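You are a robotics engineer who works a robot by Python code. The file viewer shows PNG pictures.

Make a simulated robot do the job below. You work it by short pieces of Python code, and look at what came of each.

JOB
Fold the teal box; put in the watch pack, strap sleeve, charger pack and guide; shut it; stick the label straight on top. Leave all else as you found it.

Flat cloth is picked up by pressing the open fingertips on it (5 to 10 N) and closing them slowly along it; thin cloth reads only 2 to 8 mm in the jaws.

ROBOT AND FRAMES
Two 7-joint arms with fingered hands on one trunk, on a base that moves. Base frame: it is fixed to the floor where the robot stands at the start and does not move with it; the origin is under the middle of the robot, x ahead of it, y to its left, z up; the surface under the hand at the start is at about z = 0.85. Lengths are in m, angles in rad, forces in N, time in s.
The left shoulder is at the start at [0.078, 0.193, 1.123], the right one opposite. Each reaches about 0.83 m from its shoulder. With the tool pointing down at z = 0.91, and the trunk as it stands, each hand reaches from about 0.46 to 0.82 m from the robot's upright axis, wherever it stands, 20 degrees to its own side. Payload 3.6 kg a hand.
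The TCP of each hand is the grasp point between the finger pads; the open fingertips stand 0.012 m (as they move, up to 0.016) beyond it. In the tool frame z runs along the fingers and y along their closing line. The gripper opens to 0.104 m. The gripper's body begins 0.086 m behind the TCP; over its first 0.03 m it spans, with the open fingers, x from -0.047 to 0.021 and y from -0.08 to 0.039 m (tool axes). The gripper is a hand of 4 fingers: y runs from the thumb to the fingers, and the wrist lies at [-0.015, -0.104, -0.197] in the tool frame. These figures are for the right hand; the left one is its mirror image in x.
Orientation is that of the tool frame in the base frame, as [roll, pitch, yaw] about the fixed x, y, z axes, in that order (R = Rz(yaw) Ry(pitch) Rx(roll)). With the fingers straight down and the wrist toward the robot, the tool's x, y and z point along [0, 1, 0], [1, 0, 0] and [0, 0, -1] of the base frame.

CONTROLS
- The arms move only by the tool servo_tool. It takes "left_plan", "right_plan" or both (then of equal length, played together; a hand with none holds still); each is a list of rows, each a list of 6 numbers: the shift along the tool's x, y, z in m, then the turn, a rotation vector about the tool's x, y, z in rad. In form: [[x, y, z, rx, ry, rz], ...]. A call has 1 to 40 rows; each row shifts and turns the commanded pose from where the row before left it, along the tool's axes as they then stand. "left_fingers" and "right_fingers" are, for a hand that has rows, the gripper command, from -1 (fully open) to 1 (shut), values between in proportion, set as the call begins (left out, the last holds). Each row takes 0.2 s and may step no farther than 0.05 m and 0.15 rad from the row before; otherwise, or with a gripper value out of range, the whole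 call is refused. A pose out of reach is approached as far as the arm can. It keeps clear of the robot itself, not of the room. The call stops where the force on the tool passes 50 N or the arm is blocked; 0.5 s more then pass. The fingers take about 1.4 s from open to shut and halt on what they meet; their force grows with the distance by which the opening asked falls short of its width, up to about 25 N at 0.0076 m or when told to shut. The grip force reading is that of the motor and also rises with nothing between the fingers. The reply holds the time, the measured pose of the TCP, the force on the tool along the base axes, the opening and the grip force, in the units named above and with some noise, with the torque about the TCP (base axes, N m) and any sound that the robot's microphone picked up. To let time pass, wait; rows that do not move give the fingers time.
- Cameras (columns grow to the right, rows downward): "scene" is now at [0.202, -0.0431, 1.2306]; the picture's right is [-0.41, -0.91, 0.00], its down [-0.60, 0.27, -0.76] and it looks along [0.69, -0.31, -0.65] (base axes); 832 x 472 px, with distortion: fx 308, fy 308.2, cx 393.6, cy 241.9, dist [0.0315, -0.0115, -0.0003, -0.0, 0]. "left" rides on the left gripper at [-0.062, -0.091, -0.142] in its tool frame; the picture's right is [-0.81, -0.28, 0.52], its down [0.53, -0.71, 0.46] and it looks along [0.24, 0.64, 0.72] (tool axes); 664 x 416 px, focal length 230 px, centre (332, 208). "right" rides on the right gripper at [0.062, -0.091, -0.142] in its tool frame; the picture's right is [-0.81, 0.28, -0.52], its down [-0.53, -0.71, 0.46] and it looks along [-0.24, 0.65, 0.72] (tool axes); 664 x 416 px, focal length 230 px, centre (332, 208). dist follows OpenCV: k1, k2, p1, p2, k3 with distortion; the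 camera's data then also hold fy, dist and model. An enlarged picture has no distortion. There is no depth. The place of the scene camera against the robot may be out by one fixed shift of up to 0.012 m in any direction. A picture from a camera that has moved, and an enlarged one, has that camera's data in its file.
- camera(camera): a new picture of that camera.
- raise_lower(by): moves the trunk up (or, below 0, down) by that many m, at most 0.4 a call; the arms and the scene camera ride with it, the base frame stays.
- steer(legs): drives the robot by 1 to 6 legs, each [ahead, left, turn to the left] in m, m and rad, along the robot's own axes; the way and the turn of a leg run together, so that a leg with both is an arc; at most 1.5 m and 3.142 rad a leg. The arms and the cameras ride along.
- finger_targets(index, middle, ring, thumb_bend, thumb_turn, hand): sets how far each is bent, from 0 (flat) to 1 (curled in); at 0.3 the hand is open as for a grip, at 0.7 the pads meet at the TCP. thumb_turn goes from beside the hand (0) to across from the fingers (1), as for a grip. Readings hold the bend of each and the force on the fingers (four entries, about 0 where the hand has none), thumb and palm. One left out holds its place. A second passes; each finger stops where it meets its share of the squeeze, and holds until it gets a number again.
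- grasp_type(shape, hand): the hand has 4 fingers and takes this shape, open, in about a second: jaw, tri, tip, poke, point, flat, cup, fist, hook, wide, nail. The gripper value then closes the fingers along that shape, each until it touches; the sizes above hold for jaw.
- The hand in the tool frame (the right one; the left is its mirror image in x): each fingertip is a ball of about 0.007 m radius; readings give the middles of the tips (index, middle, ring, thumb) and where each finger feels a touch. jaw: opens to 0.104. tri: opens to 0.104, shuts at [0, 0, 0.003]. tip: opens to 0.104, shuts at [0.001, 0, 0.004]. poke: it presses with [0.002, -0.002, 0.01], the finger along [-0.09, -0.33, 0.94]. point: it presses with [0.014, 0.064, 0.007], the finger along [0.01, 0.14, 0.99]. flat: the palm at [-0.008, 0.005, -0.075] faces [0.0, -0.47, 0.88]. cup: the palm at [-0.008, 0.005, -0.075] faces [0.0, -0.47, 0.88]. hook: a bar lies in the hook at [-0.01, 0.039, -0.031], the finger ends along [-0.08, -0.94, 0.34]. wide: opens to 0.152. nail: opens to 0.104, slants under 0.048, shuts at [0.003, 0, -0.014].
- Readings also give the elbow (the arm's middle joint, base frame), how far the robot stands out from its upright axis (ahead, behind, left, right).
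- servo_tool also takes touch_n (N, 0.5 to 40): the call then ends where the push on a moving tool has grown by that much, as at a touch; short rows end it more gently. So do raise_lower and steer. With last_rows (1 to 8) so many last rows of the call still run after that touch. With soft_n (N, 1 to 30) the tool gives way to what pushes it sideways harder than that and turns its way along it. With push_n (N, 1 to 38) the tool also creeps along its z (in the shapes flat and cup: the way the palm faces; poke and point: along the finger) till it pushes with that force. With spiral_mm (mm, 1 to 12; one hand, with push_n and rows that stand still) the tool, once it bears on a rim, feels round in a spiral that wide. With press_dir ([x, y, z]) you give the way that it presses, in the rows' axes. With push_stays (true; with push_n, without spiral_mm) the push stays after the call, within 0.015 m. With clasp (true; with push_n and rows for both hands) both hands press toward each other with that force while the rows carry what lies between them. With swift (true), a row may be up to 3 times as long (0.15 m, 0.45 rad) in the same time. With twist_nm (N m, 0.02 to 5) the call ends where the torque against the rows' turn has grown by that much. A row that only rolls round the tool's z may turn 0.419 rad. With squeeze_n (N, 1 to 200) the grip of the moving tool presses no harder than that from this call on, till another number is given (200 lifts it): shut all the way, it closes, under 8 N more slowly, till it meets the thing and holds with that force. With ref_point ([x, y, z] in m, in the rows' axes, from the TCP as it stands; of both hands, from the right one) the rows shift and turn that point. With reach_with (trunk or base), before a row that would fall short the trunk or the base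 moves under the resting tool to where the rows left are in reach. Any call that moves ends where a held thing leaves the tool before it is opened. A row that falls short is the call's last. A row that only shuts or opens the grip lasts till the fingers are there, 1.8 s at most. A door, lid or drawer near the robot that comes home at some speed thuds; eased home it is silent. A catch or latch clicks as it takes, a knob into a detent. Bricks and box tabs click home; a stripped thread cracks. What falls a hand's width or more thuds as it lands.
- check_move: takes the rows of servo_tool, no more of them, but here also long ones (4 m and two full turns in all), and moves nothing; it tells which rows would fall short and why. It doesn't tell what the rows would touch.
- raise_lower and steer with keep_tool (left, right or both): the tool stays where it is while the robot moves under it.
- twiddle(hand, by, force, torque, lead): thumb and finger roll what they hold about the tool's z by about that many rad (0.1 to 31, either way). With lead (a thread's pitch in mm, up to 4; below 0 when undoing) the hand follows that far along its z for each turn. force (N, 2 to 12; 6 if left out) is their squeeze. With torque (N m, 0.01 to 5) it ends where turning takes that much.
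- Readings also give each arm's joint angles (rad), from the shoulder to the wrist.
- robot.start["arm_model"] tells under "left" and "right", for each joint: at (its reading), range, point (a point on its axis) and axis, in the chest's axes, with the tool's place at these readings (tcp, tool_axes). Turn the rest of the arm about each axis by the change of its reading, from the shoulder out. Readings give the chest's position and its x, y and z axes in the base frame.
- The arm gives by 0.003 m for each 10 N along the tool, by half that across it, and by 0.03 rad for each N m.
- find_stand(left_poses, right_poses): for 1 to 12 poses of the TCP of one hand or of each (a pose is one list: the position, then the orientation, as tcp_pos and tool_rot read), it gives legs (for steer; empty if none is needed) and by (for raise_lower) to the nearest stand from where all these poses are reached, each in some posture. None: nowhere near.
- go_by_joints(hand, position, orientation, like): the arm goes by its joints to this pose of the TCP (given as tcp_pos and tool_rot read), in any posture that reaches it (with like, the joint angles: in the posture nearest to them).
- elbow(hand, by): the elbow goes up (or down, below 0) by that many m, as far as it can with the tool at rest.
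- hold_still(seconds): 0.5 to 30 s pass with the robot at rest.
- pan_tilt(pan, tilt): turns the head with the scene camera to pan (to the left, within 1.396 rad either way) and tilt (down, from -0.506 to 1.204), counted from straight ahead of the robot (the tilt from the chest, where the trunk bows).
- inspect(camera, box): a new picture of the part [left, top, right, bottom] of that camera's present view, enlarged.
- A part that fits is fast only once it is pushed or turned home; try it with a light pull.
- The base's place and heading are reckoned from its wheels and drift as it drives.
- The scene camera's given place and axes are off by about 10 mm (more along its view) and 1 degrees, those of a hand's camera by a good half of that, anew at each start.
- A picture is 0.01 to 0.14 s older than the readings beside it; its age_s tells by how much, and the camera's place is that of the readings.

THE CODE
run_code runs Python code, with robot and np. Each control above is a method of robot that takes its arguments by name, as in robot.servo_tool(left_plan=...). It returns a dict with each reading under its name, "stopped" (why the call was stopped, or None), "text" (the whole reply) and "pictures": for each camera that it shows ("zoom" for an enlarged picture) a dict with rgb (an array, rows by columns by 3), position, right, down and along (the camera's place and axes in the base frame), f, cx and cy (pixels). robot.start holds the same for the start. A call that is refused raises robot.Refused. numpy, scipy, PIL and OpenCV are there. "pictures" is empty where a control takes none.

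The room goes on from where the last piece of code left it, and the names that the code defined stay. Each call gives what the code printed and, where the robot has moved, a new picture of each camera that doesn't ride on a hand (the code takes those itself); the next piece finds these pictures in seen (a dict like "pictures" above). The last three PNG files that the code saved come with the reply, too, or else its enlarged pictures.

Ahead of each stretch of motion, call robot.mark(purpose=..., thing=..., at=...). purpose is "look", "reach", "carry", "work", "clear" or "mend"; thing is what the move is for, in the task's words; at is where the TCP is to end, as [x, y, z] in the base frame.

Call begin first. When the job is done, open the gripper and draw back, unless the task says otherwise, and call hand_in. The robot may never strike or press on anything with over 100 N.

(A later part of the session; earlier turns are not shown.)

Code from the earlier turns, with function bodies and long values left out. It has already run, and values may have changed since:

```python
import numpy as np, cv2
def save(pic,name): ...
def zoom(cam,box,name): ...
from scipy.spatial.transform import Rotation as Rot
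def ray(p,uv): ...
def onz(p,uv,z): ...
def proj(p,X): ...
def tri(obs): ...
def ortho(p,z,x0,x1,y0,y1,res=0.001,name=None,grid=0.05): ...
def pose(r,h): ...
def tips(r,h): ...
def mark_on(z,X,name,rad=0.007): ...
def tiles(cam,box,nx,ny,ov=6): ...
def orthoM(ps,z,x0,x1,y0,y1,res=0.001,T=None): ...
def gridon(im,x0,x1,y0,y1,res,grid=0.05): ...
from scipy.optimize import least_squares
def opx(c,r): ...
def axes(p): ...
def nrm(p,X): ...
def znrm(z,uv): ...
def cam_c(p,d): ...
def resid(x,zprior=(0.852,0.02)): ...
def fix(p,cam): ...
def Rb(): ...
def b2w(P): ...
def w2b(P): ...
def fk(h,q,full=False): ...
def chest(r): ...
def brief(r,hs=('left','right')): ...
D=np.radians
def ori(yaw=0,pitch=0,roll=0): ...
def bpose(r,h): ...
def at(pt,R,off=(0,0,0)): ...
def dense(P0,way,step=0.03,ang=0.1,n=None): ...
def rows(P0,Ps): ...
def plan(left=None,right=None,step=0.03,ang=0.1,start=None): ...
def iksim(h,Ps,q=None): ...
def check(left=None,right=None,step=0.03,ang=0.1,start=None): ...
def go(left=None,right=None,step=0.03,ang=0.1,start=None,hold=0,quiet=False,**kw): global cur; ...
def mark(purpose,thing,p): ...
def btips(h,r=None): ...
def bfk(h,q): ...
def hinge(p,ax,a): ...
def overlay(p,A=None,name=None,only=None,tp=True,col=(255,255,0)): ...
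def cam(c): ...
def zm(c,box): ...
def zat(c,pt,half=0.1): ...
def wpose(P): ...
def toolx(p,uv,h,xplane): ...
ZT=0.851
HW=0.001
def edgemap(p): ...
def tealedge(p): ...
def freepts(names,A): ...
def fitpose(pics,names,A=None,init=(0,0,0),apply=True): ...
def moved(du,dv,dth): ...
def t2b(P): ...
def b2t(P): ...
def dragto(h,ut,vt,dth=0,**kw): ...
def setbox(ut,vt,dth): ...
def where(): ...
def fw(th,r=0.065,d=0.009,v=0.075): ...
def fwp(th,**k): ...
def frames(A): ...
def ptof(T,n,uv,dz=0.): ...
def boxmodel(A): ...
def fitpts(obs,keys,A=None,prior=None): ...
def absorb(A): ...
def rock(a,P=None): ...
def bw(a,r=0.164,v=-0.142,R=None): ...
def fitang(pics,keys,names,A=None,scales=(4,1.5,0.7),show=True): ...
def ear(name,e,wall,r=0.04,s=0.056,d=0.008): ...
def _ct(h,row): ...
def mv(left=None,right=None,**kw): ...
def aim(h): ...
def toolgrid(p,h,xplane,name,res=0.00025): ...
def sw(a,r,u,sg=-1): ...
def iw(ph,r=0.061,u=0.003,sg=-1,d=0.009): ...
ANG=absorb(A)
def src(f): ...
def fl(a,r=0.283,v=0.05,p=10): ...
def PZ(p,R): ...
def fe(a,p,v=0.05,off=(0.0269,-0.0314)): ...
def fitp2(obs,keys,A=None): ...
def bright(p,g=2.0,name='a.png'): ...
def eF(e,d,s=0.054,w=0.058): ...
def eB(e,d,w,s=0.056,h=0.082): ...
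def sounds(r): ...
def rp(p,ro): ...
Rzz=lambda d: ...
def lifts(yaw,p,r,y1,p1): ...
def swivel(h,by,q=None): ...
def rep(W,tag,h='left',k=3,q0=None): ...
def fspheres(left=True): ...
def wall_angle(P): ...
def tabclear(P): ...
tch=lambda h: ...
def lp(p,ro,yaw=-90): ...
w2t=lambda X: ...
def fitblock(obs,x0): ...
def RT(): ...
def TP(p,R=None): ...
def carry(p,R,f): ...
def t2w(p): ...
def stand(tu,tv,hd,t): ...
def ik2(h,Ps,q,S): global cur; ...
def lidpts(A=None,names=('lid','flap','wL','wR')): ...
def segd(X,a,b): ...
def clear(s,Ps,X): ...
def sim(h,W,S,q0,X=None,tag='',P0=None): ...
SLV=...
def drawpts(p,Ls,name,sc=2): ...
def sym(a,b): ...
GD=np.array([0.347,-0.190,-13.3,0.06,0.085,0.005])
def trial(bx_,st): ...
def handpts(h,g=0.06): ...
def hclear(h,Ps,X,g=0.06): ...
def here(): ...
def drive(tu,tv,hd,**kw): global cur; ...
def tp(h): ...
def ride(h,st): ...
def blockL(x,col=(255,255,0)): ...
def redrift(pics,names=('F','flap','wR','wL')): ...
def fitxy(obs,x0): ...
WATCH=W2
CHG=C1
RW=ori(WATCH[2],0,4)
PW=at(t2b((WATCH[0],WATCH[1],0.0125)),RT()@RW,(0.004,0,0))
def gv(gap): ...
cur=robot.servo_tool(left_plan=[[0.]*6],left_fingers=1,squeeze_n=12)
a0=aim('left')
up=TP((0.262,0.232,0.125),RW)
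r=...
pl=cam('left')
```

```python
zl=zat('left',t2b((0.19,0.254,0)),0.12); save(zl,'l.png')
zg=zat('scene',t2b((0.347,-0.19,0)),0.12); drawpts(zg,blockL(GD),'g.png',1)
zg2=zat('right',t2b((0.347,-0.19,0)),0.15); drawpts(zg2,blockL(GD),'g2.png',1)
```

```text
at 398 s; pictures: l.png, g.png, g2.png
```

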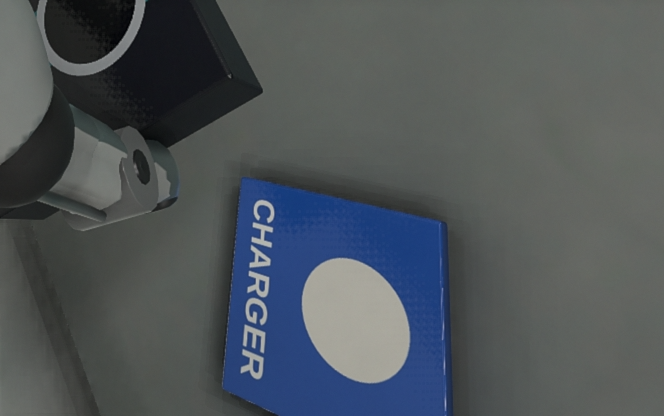

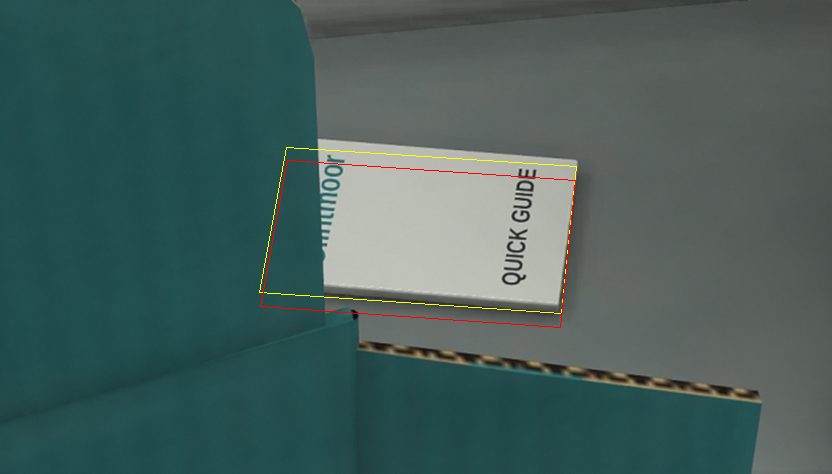

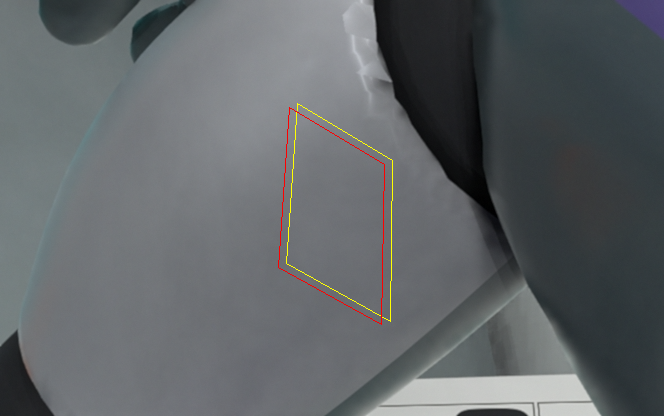

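```python
CHG=fitxy([(zl,(1,1,1),(242,178)),(zl,(1,-1,1),(441,222)),(zl,(-1,1,1),(223,388))],CHG)
print([np.round(w2t(onz(zg,a_,ZT+0.004)),4) for a_ in((577,160),(559,303),(322,139),(327,285))])
st=(-0.51,-0.20,9,0.15); print(np.round(b2t(ride('left',st)[0]),3),np.round(b2t(ride('right',st)[0]),3))
mark('carry','watch pack',ride('left',st)[0]); r=drive(*st[:3]); print(tp('left'),tp('right'),cur['left_finger forces'])
z=zat('scene',(0.03,0,0.12),0.3); pr=cam('right'); pl=cam('left'); redrift([z,pr,pl]); overlay(z,ANG,'o.png')
zs=zat('scene',t2b((-0.05,-0.38,0)),0.15); drawpts(zs,blockL(SLV),'s.png',1); zr=zat('right',t2b((-0.05,-0.36,0)),0.18); drawpts(zr,blockL(SLV),'r.png',1)
```

```text
[  0.1873   0.255  -45.8113   0.0003] res [ 0.1 -0.3 -0.2  0.2  0.1  0.2  0.1]
[array([ 0.3703, -0.239 ,  0.004 ]), array([ 0.3134, -0.2247,  0.004 ]), array([ 0.3893, -0.1662,  0.004 ]), array([ 0.3291, -0.1611,  0.004 ])]
[0.016 0.251 0.124] [-0.132 -0.381  0.237]
[]
stand [-0.512 -0.199  8.947] stopped None None
(array([0.0125, 0.2501, 0.125 ]), np.float64(-2.5), 'elbow', array([-0.375,  0.216,  0.26 ])) (array([-0.1351, -0.3831,  0.237 ]), np.float64(82.1), 'elbow', array([-0.336, -0.668,  0.346])) [6.1, 3.3, 1.1, 0.1, 10.7, 0.0]
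{'du': -2.9, 'dv': -0.2, 'yaw': 0.2} inliers 176 of 525
at 401 s; pictures: scene, o.png, s.png, r.png
```

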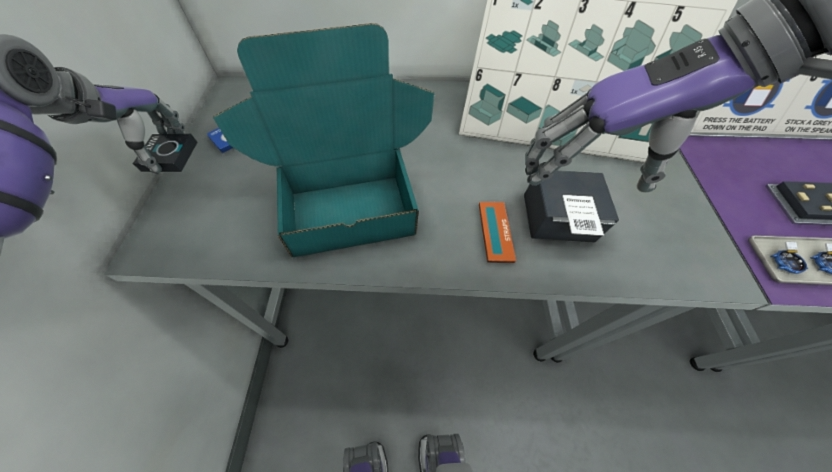

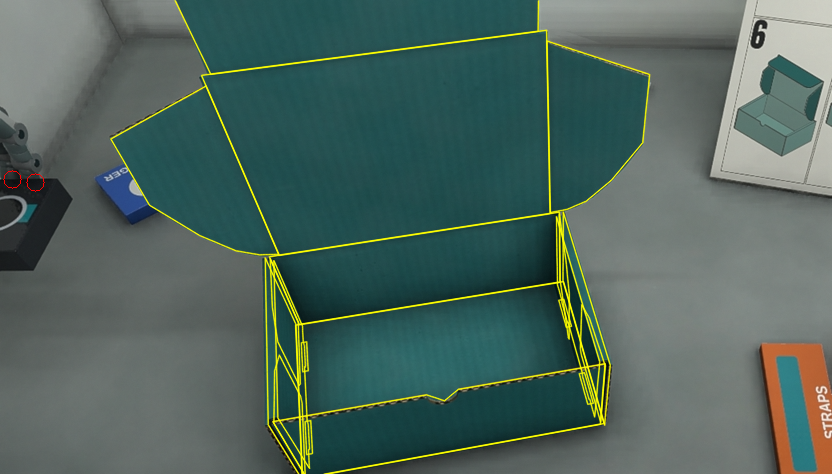

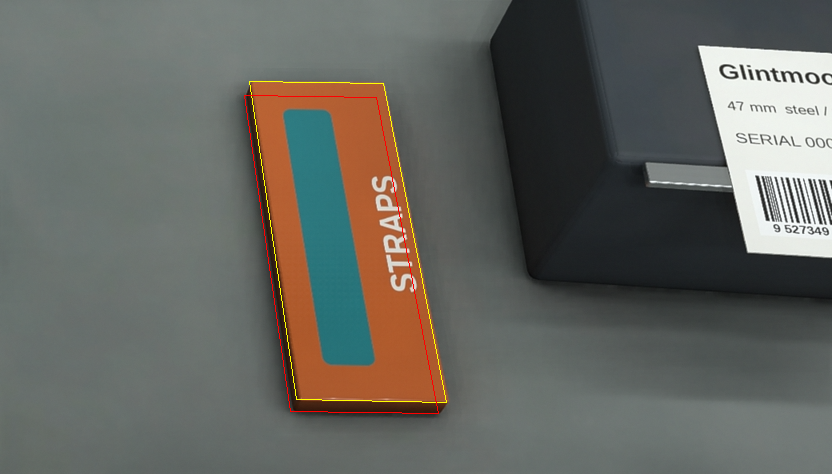

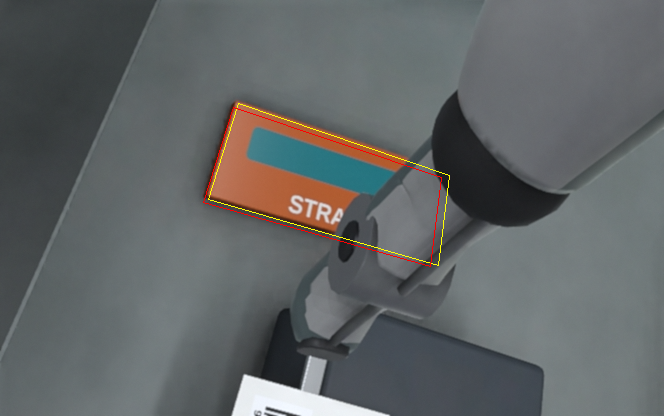

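```python
def walls():
    X=[]
    for w_ in np.linspace(0.02,0.08,7):
        for u_ in np.linspace(-0.074,0.074,16): X+=[[u_,0.1107,w_],[u_,-0.1107,w_]]
        for v_ in np.linspace(-0.11,0.11,23): X+=[[-0.074,v_,w_],[0.074,v_,w_]]
    return np.array(X)
def lidface():
    T=frames(ANG)['lid']; g=np.array([[x,y,HW+0.003,1] for x in np.linspace(0.155,0.304,16) for y in np.linspace(-0.107,0.107,22)]); return (g@T.T)[:,:3]
XB=np.concatenate([lidpts(),walls(),lidface()])
def disp():
    X=[[u_,-0.414,w_] for u_ in np.linspace(-0.068,0.043,12) for w_ in np.linspace(0,0.079,9)]+[[u_,v_,0.08] for u_ in np.linspace(-0.079,0.04,13) for v_ in np.linspace(-0.42,-0.53,12)]+[[u_,v_,0.078] for u_ in(-0.09,-0.104) for v_ in np.linspace(-0.445,-0.5,6)]
    return np.array([t2b(x) for x in X])
Rw=ori(0,0,4); PWb=at((-0.002,0.055,0.0155),Rw,(0.004,0,0))
WL=[PZ((-0.012,0.235,0.125),ori(-12,0,4)),PZ((-0.022,0.13,0.125),ori(-4,0,4)),PZ(PWb[0]+[-0.008,0.006,0.098],Rw),PZ(PWb[0]+[-0.001,0,0.05],Rw),PZ(PWb[0]+[0,0,0.008],Rw)]
Rs=ori(90+SLV[2],1.5,0); PS=TP((-0.075,-0.345,0.0125),Rs)
WR=[TP((-0.08,-0.343,0.11),Rs),(PS[0]+[0,0,0.03],PS[1]),(PS[0]+[0,0,0.006],PS[1])]
print(np.round(hclear('left',dense(aim('left'),WL),XB,0.043),3)); print(np.round(hclear('right',dense(aim('right'),WR),disp(),0.044),3))
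sim('left',WL,cur,cur['left_joint angles'],tag='L',P0=aim('left')); sim('right',WR,cur,cur['right_joint angles'],tag='R',P0=aim('right')); check(left=WL,right=WR)
```

```text
[0.079 0.067 0.053 0.041 0.042 0.029 0.027 0.027 0.034 0.029 0.024 0.021 0.016 0.013 0.007 0.003]
[ 0.128  0.102  0.075  0.05   0.03   0.019  0.015  0.003 -0.002]
L err 0.0 elbow tv [0.107 0.233] minw 0.168 wrist tv max 0.238 q4 [1.49 2.08] q6 [-1.7  -1.24] clear [0.369 0.18  0.084] 
   qend [ 0.68  0.35 -0.69  1.75  0.04 -1.44  0.78] elbow [-0.382  0.107  0.168]
R err 0.0 elbow tv [-0.654 -0.586] minw 0.234 wrist tv max -0.452 q4 [1.62 2.11] q6 [-1.39 -1.24] clear [0.541 0.281 0.21 ] 
   qend [ 0.63  0.83 -0.55  1.62  1.49 -1.24 -1.15] elbow [-0.314 -0.586  0.234]
left 16 rows; sim q [ 0.68  0.35 -0.69  1.75  0.04 -1.44  0.78] err 0.0 elbow end [-0.308  0.253  0.168] v range [0.253 0.394] min w 0.168 wrist [-0.106  0.052  0.221]
right 16 rows; sim q [ 0.63  0.83 -0.55  1.62  1.49 -1.24 -1.15] err 0.0003 elbow end [-0.415 -0.436  0.234] v range [-0.501 -0.436] min w 0.234 wrist [-0.134 -0.371  0.213]
every row is in reach
left
at 401 s; pictures: scene
```

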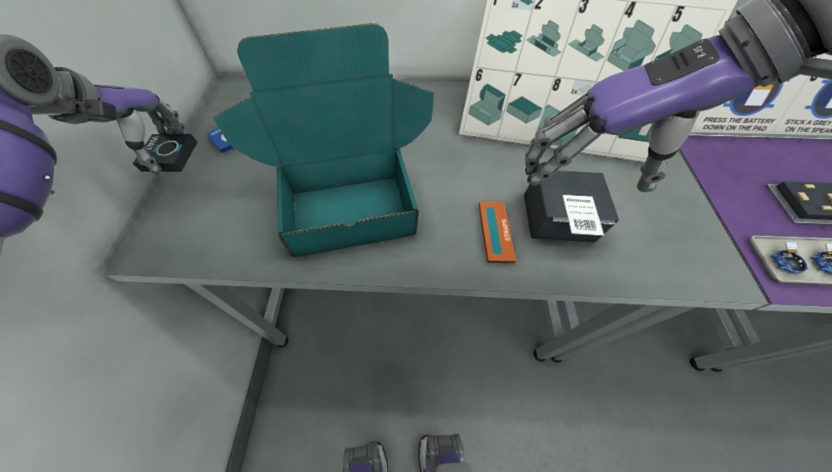

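```python
mark('carry','watch pack',PWb[0]); r=mv(left=WL,right=WR,right_fingers=gv(0.072))
print(np.round(btips('left'),4)); print(np.round([b2t(x) for x in btips('right')],4))
z=zat('scene',(0.0,0,0.05),0.2); save(z,'s.png'); zr=zat('right',t2b((-0.06,-0.36,0)),0.14); drawpts(zr,blockL(SLV),'r.png',1); save(cam('left'),'l.png')
```

```text
left tcp(b) [-0.0037  0.051   0.0219] F(b) [-0.1 -0.3 -1.2] gap 0.0718 ff [6.2, 3.3, 1.2, 0.1, 10.5, 0.0] elbow(b) [-0.312  0.254  0.163] q [0.663, 0.346, -0.679, 1.747, 0.035, -1.424, 0.766]
right tcp(b) [-0.1223 -0.2618  0.0169] F(b) [0.4 0.9 0. ] gap 0.0747 ff [0.1, 0.0, 0.1, 0.1, 0.0, 0.0] elbow(b) [-0.416 -0.435  0.234] q [0.623, 0.826, -0.545, 1.614, 1.491, -1.239, -1.15]
[[ 0.0384  0.0454  0.0171]
 [ 0.0378  0.0625  0.0188]
 [ 0.0375  0.0777  0.023 ]
 [-0.0466  0.05    0.0192]]
[[-0.0807 -0.3024  0.0142]
 [-0.0635 -0.3025  0.0143]
 [-0.0474 -0.3011  0.019 ]
 [-0.0734 -0.3889  0.0131]]
at 405 s; pictures: scene, s.png, r.png, l.png
```

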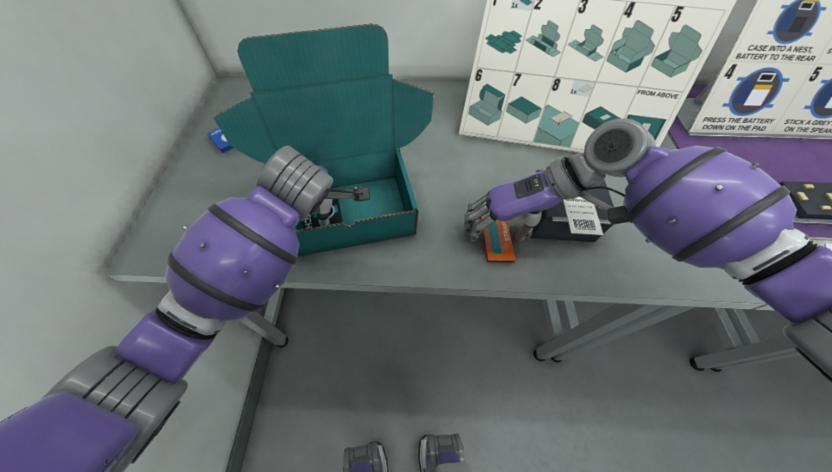

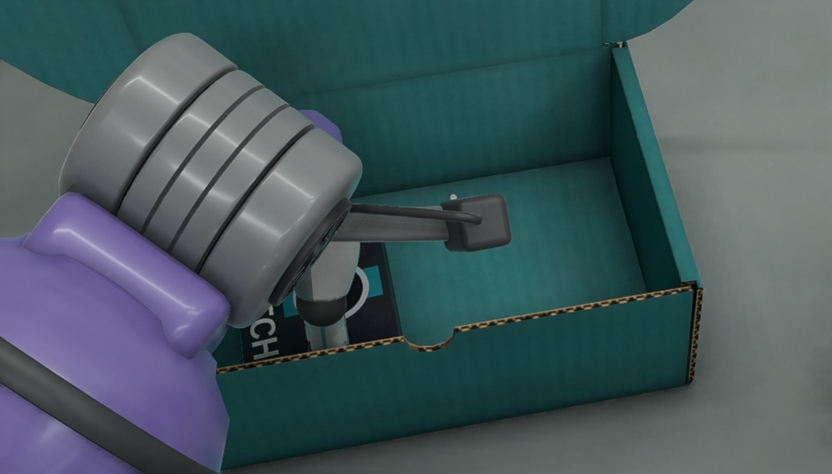

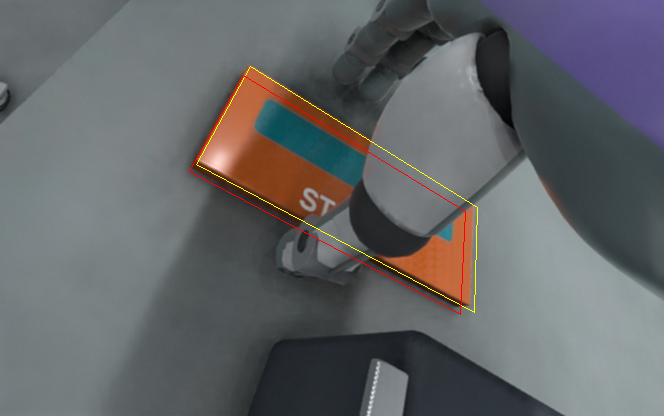

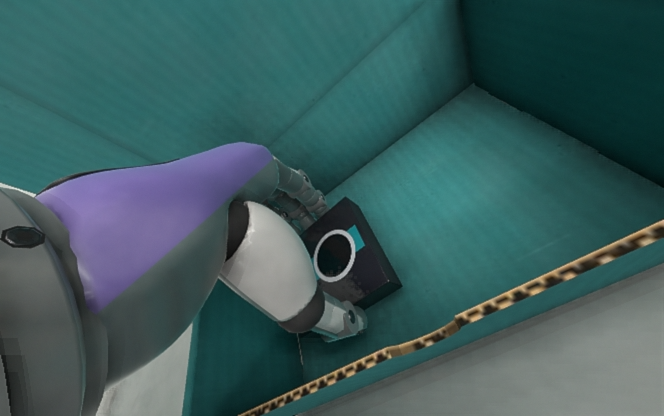

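```python
aL=aim('left'); aR=aim('right'); print(np.round(aL[0],4),np.round(aR[0],4))
r=mv(left=[(aL[0]+[0.001,0,-0.010],aL[1])],right=[(aR[0]+[0,0,-0.006],aR[1])],step=0.002,touch_n=2); print(r['stopped'])
print(np.round(btips('left'),4)); print(np.round([b2t(x) for x in btips('right')],4))
```

```text
[-0.0019  0.0513  0.0234] [-0.1229 -0.2619  0.0175]
STOPPED: stopped in row 4 (left hand): the force on the tool changed by as much as was asked; the commanded pose now lies on the row's line, as far along as the tool got
left tcp(b) [-0.0016  0.0512  0.0186] F(b) [-0.4  0.1  1.2] gap 0.0717 ff [6.1, 3.4, 1.2, 0.1, 11.0, 0.0] elbow(b) [-0.312  0.252  0.166] q [0.663, 0.342, -0.679, 1.735, 0.031, -1.415, 0.766]
right tcp(b) [-0.1225 -0.2615  0.0155] F(b) [ 0.8 -0.4  0.2] gap 0.0747 ff [0.0, 0.1, 0.0, 0.1, 0.0, 0.0] elbow(b) [-0.414 -0.435  0.235] q [0.621, 0.824, -0.545, 1.611, 1.491, -1.237, -1.154]
stopped in row 4 (left hand): the force on the tool changed by as much as was asked; the commanded pose now lies on the row's line, as far along as the tool got
[[ 0.0405  0.0456  0.0138]
 [ 0.0399  0.0627  0.0156]
 [ 0.0396  0.0778  0.0198]
 [-0.0445  0.0502  0.0158]]
[[-0.081  -0.3021  0.0128]
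 [-0.0638 -0.3022  0.0129]
 [-0.0477 -0.3009  0.0176]
 [-0.0736 -0.3886  0.0117]]
at 406 s; pictures: scene
```

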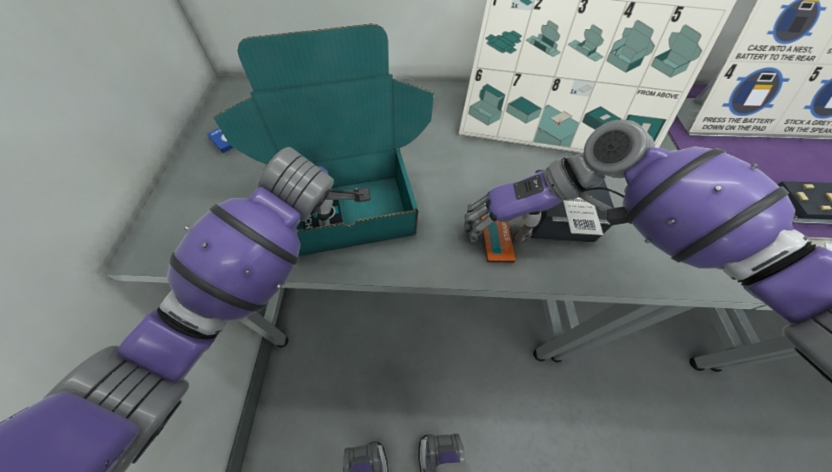

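```python
aL=aim('left'); aR=aim('right')
mark('reach','strap sleeve',aR[0]+[0,0,-0.005])
r=mv(left=[aL],right=[(aR[0]+[0,0,-0.009],aR[1])],step=0.0015,touch_n=2,left_fingers=gv(0.088))
print(np.round(btips('left'),4)); print(np.round([b2t(x) for x in btips('right')],4),tch('right'))
```

```text
STOPPED: stopped in row 5 (right hand): the force on the tool changed by as much as was asked; the commanded pose now lies on the row's line, as far along as the tool got
left tcp(b) [-0.0016  0.0513  0.0184] F(b) [0.  1.2 0.4] gap 0.088 ff [0.0, 0.0, 0.0, 0.0, 0.0, 0.1] elbow(b) [-0.312  0.252  0.166] q [0.661, 0.342, -0.679, 1.735, 0.031, -1.415, 0.766]
right tcp(b) [-0.1221 -0.2606  0.0113] F(b) [-0.1 -0.6  0.1] gap 0.0699 ff [0.0, 0.0, 0.0, 0.0, 0.1, 0.0] elbow(b) [-0.417 -0.435  0.233] q [0.621, 0.817, -0.548, 1.6, 1.485, -1.232, -1.162]
[[ 0.0491  0.0456  0.0141]
 [ 0.0492  0.0629  0.0148]
 [ 0.0496  0.0786  0.0198]
 [-0.0534  0.0515  0.0142]]
[[-0.0808 -0.3012  0.0086]
 [-0.0636 -0.3013  0.0087]
 [-0.0475 -0.2999  0.0134]
 [-0.0734 -0.3876  0.0076]] None
at 408 s; pictures: scene
```

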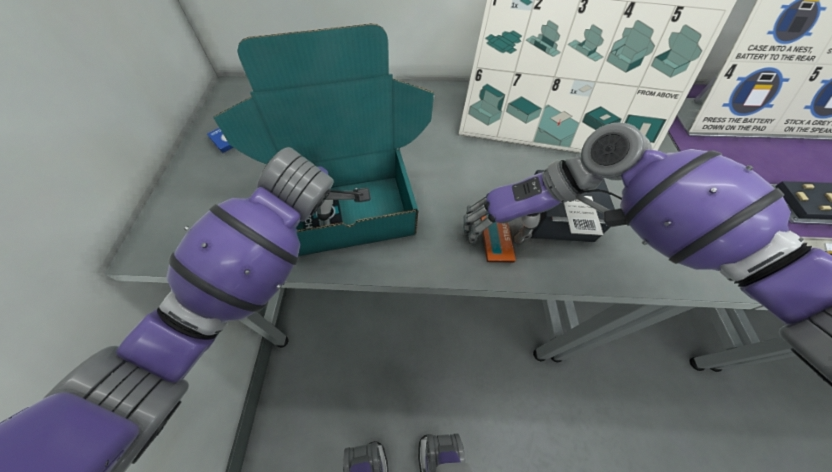

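```python
aL=aim('left'); aR=aim('right')
WL=[(aL[0]+[0,0,0.04],aL[1]),(aL[0]+[-0.008,0.004,0.095],aL[1]),PZ((-0.024,0.14,0.125),ori(0,0,2)),PZ((-0.012,0.24,0.13),ori(0,0,0)),TP((-0.045,0.255,0.135),ori(18,0,0))]
print(np.round(hclear('left',dense(aL,WL),XB,0.051),3)); sim('left',WL,cur,cur['left_joint angles'],tag='L',P0=aL)
mark('clear','watch pack',WL[-1][0]); r=mv(left=WL,right=[aR],right_fingers=1,squeeze_n=10)
print(np.round([b2t(x) for x in btips('right')],4),cur['right_fingertips'],tch('right'),tp('left'))
zr=zat('right',t2b((-0.06,-0.36,0)),0.14); drawpts(zr,blockL(SLV),'r.png',1); z=zat('scene',(0.0,0,0.05),0.2); overlay(z,ANG,'s.png')
```

```text
[0.003 0.008 0.008 0.017 0.021 0.027 0.031 0.027 0.025 0.035 0.055 0.069 0.087 0.105 0.119]
L err 0.0 elbow tv [0.105 0.228] minw 0.169 wrist tv max 0.237 q4 [1.67 2.09] q6 [-1.7  -1.35] clear [0.369 0.179 0.089] 
   qend [ 0.69  0.78 -0.16  1.67  0.64 -1.35  0.34] elbow [-0.423  0.228  0.241]
left tcp(b) [0.055  0.3123 0.1362] F(b) [ 0.3 -0.  -0.3] gap 0.088 ff [0.0, 0.0, 0.0, 0.0, 0.1, 0.0] elbow(b) [-0.319  0.378  0.242] q [0.688, 0.773, -0.159, 1.665, 0.63, -1.354, 0.335]
right tcp(b) [-0.1217 -0.2623  0.0129] F(b) [-0.3 -0.4  2.3] gap 0.0421 ff [5.7, 3.4, 2.7, 0.0, 10.2, 0.0] elbow(b) [-0.417 -0.435  0.233] q [0.618, 0.817, -0.546, 1.597, 1.489, -1.23, -1.168]
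[[-0.0802 -0.3201  0.0099]
 [-0.0627 -0.3196  0.0095]
 [-0.0468 -0.3218  0.0135]
 [-0.0723 -0.3794  0.0086]] [[0.0065, 0.0254, 0.0037], [-0.011, 0.0256, 0.0042], [-0.0268, 0.0232, 0.0002], [-0.0003, -0.034, 0.0033]] [[0.0055, 0.0211, 0.0042], [-0.011, 0.0208, 0.0056], [-0.0271, 0.0207, 0.0053], [-0.0001, -0.0278, 0.0032]] (array([-0.0448,  0.255 ,  0.1362]), np.float64(18.1), 'elbow', array([-0.423,  0.226,  0.242]))
at 411 s; pictures: scene, r.png, s.png
```

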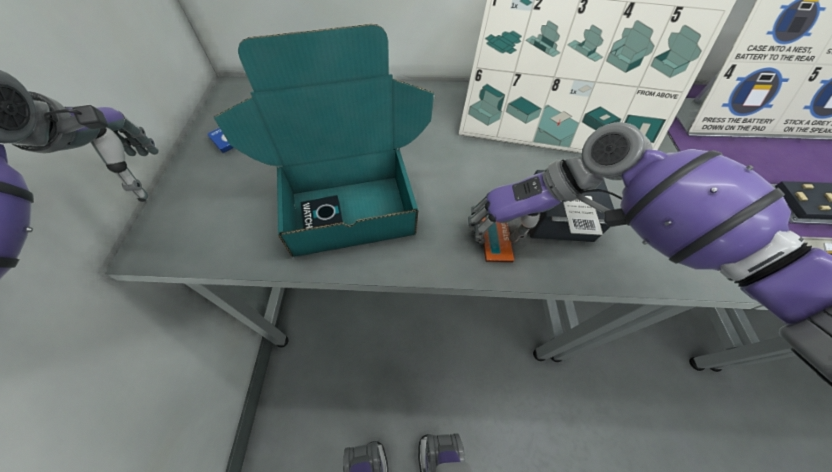

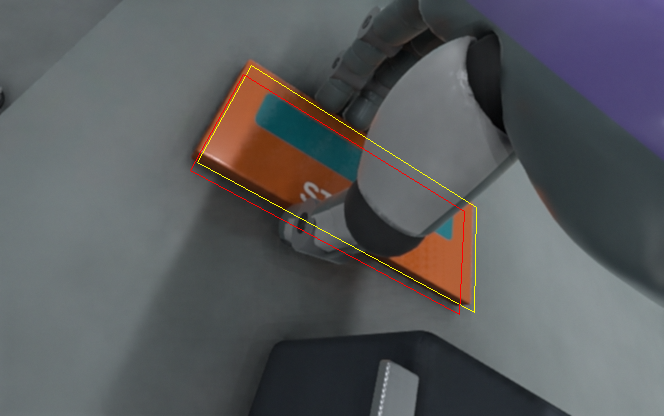

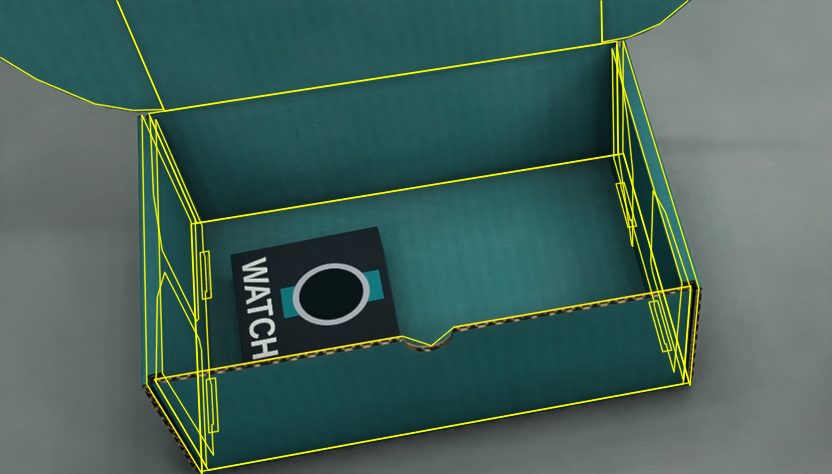

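```python
aR=aim('right'); PSb=PZ((-0.018,-0.047,0.016),ori(90,1.5,0))
mark('carry','strap sleeve',PSb[0]); r=mv(right=[(aR[0]+[0,0,0.006],aR[1]),(aR[0]+[0,0,0.014],aR[1]),(aR[0]+[0,0.002,0.03],aR[1])])
print(cur['right_fingertips'],tch('right'))
zr=zat('right',t2b((-0.06,-0.35,0.03)),0.14); save(zr,'r.png'); zs=zat('scene',t2b((-0.06,-0.35,0.03)),0.12); save(zs,'s.png')
```

```text
right tcp(b) [-0.1209 -0.2596  0.0411] F(b) [ 0.3 -0.2  0.3] gap 0.042 ff [5.6, 3.1, 0.2, 0.1, 9.5, 0.0] elbow(b) [-0.413 -0.439  0.24 ] q [0.642, 0.846, -0.532, 1.672, 1.499, -1.269, -1.091]
[[0.0065, 0.0254, 0.0037], [-0.011, 0.0256, 0.0042], [-0.0268, 0.0232, 0.0002], [-0.0002, -0.0329, 0.0029]] [[0.0061, 0.0225, 0.0047], [-0.0106, 0.0208, 0.0054], None, [0.0001, -0.0284, 0.0021]]
at 412 s; pictures: scene, r.png, s.png
```

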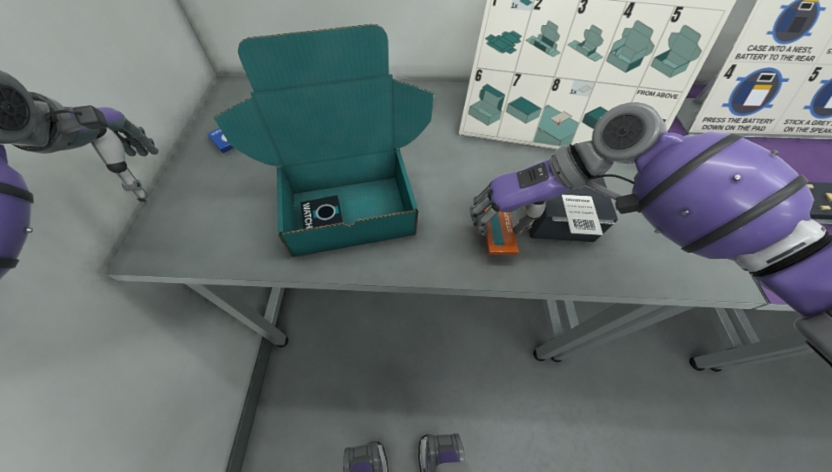

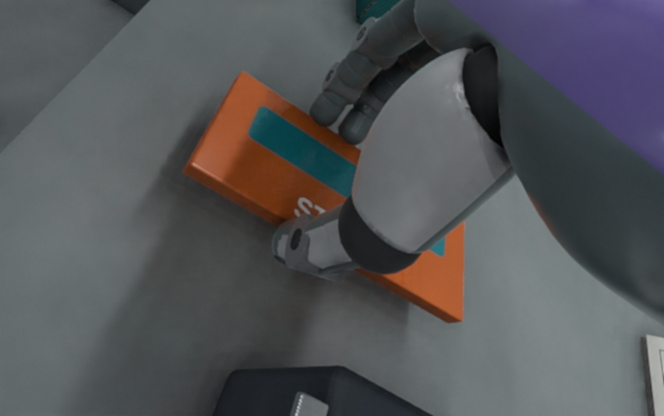

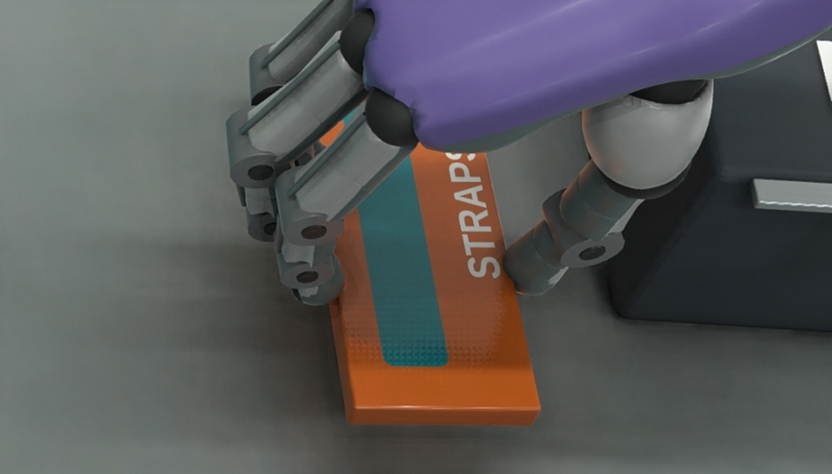

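```python
def fit6(obs,size,p0,R0):
    "pose (box frame) of a block from corner pixels; corners (sx,sy,top)"
    def pt(x,c): return p0+x[:3]+(Rot.from_rotvec(x[3:]).as_matrix()@R0)@(np.array([c[0],c[1],2*c[2]-1])*np.array(size)/2)
    def res(x): return np.concatenate([(proj(p,b2w(pt(x,c)))[0]-px)*((b2w(pt(x,c))-p['position'])@p['along'])/p['f']*1000 for p,c,px in obs])
    s=least_squares(res,np.zeros(6),x_scale=[.001]*3+[.01]*3); R=Rot.from_rotvec(s.x[3:]).as_matrix()@R0
    print('centre',np.round(p0+s.x[:3],4),'xyz deg',np.round(Rot.from_matrix(R).as_euler('xyz',degrees=True),1),'res',np.round(s.fun,1)); return p0+s.x[:3],R
ps,Rsl=fit6([(zr,(-1,1,1),(243,71)),(zr,(-1,-1,1),(190,160)),(zr,(-1,-1,0),(184,172)),(zr,(1,-1,1),(463,321)),(zr,(1,-1,0),(449,322)),(zs,(-1,1,1),(351,408)),(zs,(-1,-1,1),(540,408)),(zs,(-1,1,0),(347,424)),(zs,(-1,-1,0),(532,425))],SLV[3:],np.array(t2b((-0.053,-0.346,0.032))),RT())
p,R=bpose(cur,'right'); offS=R.T@(ps-p); relS=R.T@Rsl; print(np.round(offS,4))
# tool pose that lays the sleeve level
Rt=relS.T; print(np.round(Rt,3)); 
```

```text
centre [-0.1039 -0.2651  0.0336] xyz deg [ -2.5   3.7 -12.7] res [ 0.7 -1.6  1.1  1.3 -0.1  0.2  0.4  0.  -0.3  0.6  0.   0.7  0.4  0.1 -0.6  1.   0.2  0.2]
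[-0.0177 -0.0016  0.0075]
[[-0.998  0.009  0.067]
 [ 0.014  0.998  0.067]
 [-0.067  0.068 -0.995]]
at 412 s; pictures: none, as the robot has not moved
```

```python
U_,_,V_=np.linalg.svd(Rt); Rt=U_@V_
Rp=Rot.from_euler('x',-D(1.5)).as_matrix()@Rt
def sp(c): return at(c,Rp,offS)
WR=[TP((-0.078,-0.325,0.10),ori(94,1.5,0)),sp((-0.008,-0.19,0.118)),sp((-0.002,-0.075,0.115)),sp((0.0,-0.042,0.095)),sp((0.0,-0.04,0.04)),sp((0.002,-0.04,0.016))]
Ps_=dense(aim('right'),WR); print(np.round(hclear('right',Ps_,XB,0.032),3))
cs=np.array([[a,b,-0.004] for a in(-0.067,0.067) for b in(-0.025,0.025)])
print(np.round([np.linalg.norm((p+R@offS+cs@(R@relS).T)[:,None]-XB[None],axis=2).min() for p,R in Ps_],3))
sim('right',WR,cur,cur['right_joint angles'],tag='R',P0=aim('right')); check(right=WR)
```

```text
[0.091 0.091 0.094 0.081 0.069 0.06  0.053 0.036 0.034 0.035 0.029 0.026 0.033 0.025 0.011 0.004]
[0.137 0.13  0.122 0.101 0.071 0.042 0.015 0.019 0.008 0.013 0.012 0.011 0.009 0.008 0.009 0.01 ]
R err 0.0 elbow tv [-0.59  -0.398] minw 0.225 wrist tv max -0.211 q4 [1.17 1.78] q6 [-1.5  -1.24] clear [0.356 0.086 0.086] 
   qend [ 1.02  0.23 -0.84  1.17  1.27 -1.24 -1.15] elbow [-0.219 -0.398  0.225]
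right 16 rows; sim q [ 1.02  0.23 -0.84  1.17  1.27 -1.24 -1.15] err 0.0 elbow end [-0.276 -0.278  0.225] v range [-0.443 -0.278] min w 0.225 wrist [-0.016 -0.151  0.216]
every row is in reach
right
at 412 s; pictures: scene
```

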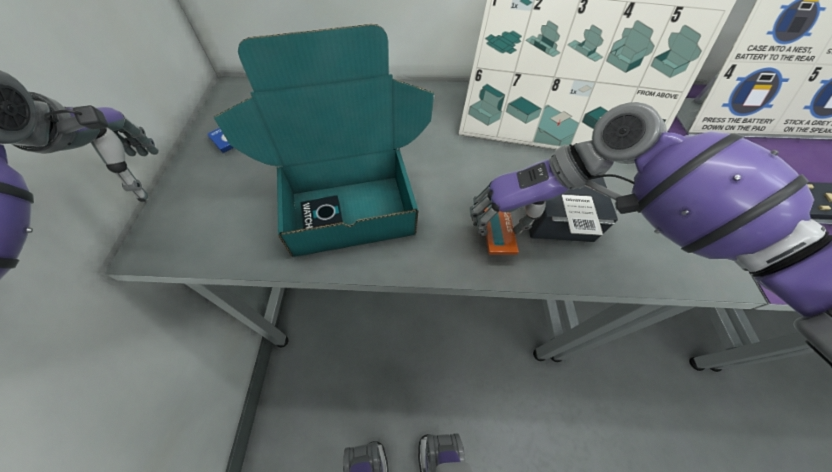

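```python
WR=[TP((-0.078,-0.325,0.10),ori(94,1.5,0)),sp((-0.025,-0.19,0.118)),sp((-0.014,-0.09,0.115)),sp((0.0,-0.042,0.096))]
mark('carry','strap sleeve',sp((0.002,-0.04,0.0075))[0]); r=mv(right=WR); print(cur['right_fingertips'])
def blockB(c,R,size,col=(255,255,0)):
    return [([b2w(c+R@(np.array([sx,sy,t_])*np.array(size)/2)) for sx,sy in((1,1),(1,-1),(-1,-1),(-1,1),(1,1))],col if t_>0 else (255,0,0)) for t_ in(1,-1)]
def rim(): return [([b2w([a,b,0.08]) for a,b in((0.075,0.1107),(0.075,-0.1107),(-0.075,-0.1107),(-0.075,0.1107),(0.075,0.1107))],(0,255,0))]
p,R=bpose(cur,'right'); Ls=blockB(p+R@offS,R@relS,SLV[3:])+rim()
zs=zat('scene',(0,-0.03,0.08),0.17); drawpts(zs,Ls,'s.png',1); zr=zat('right',(0,-0.04,0.08),0.17); drawpts(zr,Ls,'r.png',1); zl=zat('left',(0,-0.04,0.08),0.2); drawpts(zl,Ls,'l.png',1)
```

```text
STOPPED: stopped in row 13 (right hand): the held thing left the tool; the commanded pose is now the measured one
right tcp(b) [-0.0312 -0.0791  0.1174] F(b) [ 0.4 -0.2 -0.6] gap 0.0196 ff [0.0, 0.0, 0.0, 0.0, 0.0, 0.0] elbow(b) [-0.276 -0.326  0.247] q [1.07, 0.377, -0.754, 1.459, 1.333, -1.421, -0.974]
[[0.0057, 0.0152, 0.0043], [-0.0108, 0.0156, 0.0037], [-0.027, 0.0177, 0.0002], [0.0003, -0.0192, 0.0037]]
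at 416 s; pictures: scene, s.png, r.png, l.png
```

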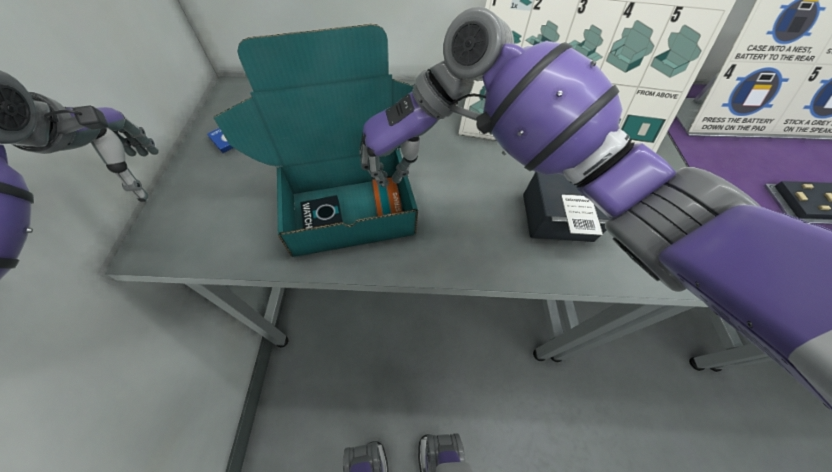

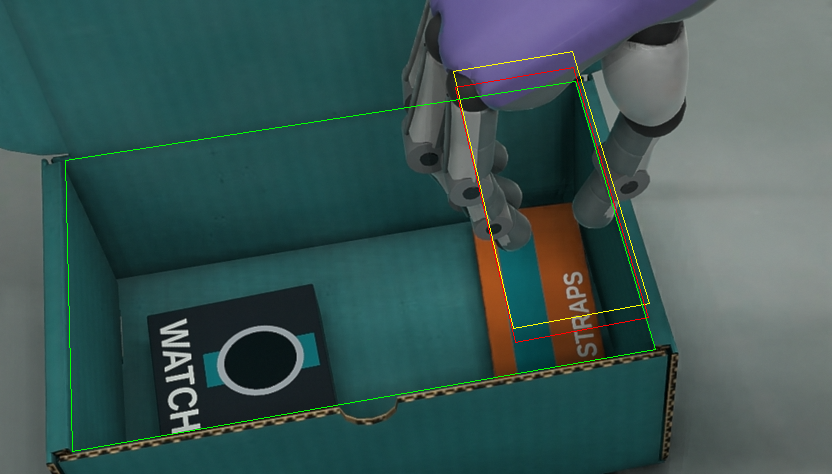

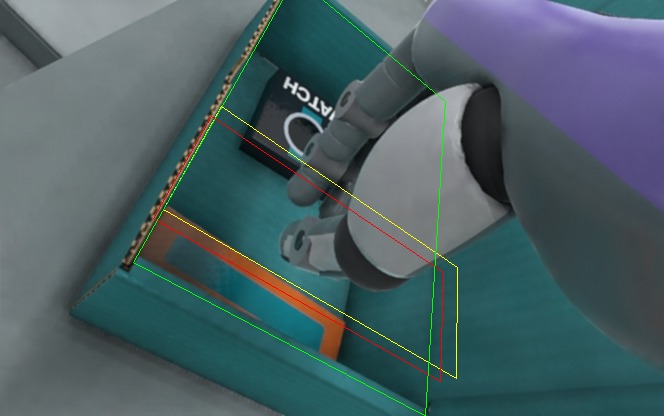

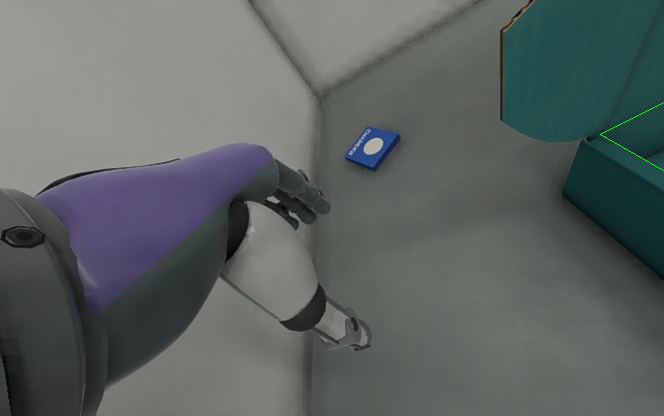

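```python
print(sounds(cur))
z=zat('scene',(0.03,0,0.12),0.3); pr=cam('right'); pl=cam('left'); A=dict(ANG);A.update(du=0,dv=0,yaw=0);A=fitang([z,pl,pr],['du','dv','yaw','lid','wR'],['F','flap','wR','wL'],A); A=absorb(A); ANG.update(A); print(where())
zs=zat('scene',(0.0,-0.07,0.01),0.09); bright(zs,0.7,'s.png'); zr=zat('right',(0.0,-0.07,0.01),0.12); bright(zr,0.7,'r.png')
```

```text
[]
None
{'du': 0.1, 'dv': 1.2, 'yaw': -0.2, 'lid': 0.7, 'wR': 12.0} inliers 131 of 527
box in table frame [-0.0208 -0.06  ] 14.17
None
at 416 s; pictures: s.png, r.png
```

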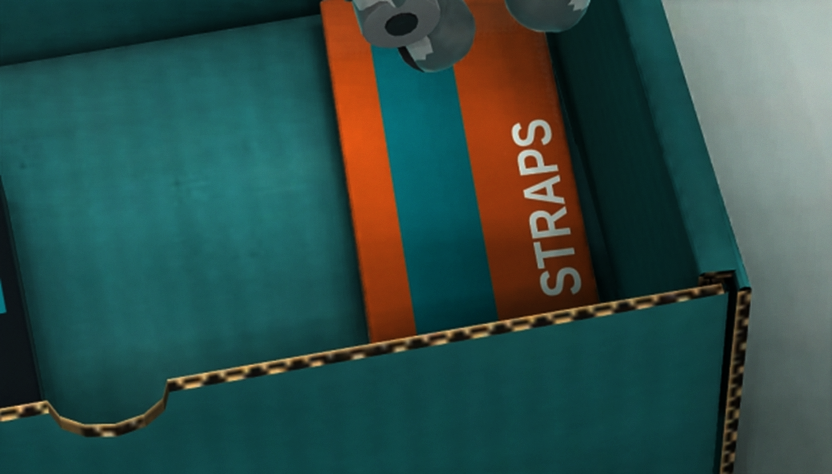

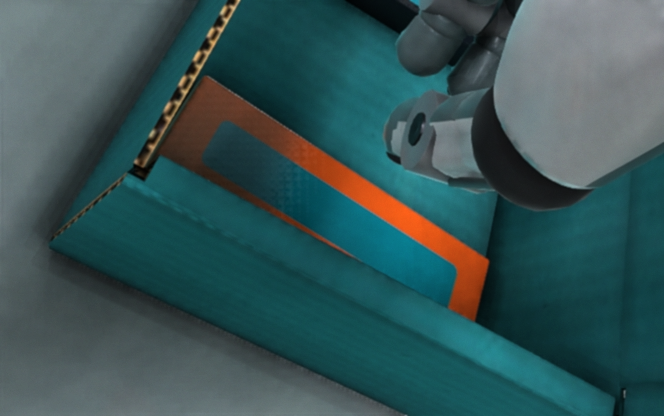

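```python
def fitl(pts,lines,size,p0,R0):
    def pt(x,c): return b2w(p0+x[:3]+(Rot.from_rotvec(x[3:]).as_matrix()@R0)@(np.array([c[0],c[1],2*c[2]-1])*np.array(size)/2))
    def res(x):
        o=[(proj(p,pt(x,c))[0]-px)*((pt(x,c)-p['position'])@p['along'])/p['f']*1000 for p,c,px in pts]
        for p,c1_,c2_,px in lines:
            O,d=ray(p,px); a,b=pt(x,c1_),pt(x,c2_); n=np.cross(d,b-a); o.append([(a-O)@n/np.linalg.norm(n)*1000])
        return np.concatenate(o)
    s=least_squares(res,np.zeros(6),x_scale=[.001]*3+[.01]*3); R=Rot.from_rotvec(s.x[3:]).as_matrix()@R0
    print('centre',np.round(p0+s.x[:3],4),'xyz deg',np.round(Rot.from_matrix(R).as_euler('xyz',degrees=True),1),'res',np.round(s.fun,1))
    print(np.round([w2b(pt(s.x,(a,b,1))) for a,b in((1,1),(1,-1),(-1,-1),(-1,1))],4)); return p0+s.x[:3],R
zs2=zat('scene',(0.03,-0.07,0.01),0.09); bright(zs2,0.7,'s.png')
ps,Rsl=fitl([(zr,(-1,1,1),(207,75)),(zr,(1,1,1),(489,260))],[(zr,(-1,1,1),(-1,-1,1),(160,143)),(zr,(1,1,1),(1,-1,1),(475,320)),(zs,(1,1,1),(-1,1,1),(324,20)),(zs,(1,1,1),(-1,1,1),(371,342)),(zs,(1,-1,1),(-1,-1,1),(548,40)),(zs,(1,-1,1),(-1,-1,1),(598,300))],SLV[3:],np.array([0,-0.08,0.01]),np.eye(3))
```

```text
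centre [ 0.001  -0.0806  0.0098] xyz deg [ 1.6  1.1 -2.9] res [-0.6 -0.6  0.3  1.  -0.   0.   0.6  0.1  0.4 -0.4]
[[ 0.0693 -0.0592  0.0134]
 [ 0.0668 -0.1089  0.012 ]
 [-0.0672 -0.1022  0.0146]
 [-0.0647 -0.0525  0.016 ]]
at 416 s; pictures: s.png
```

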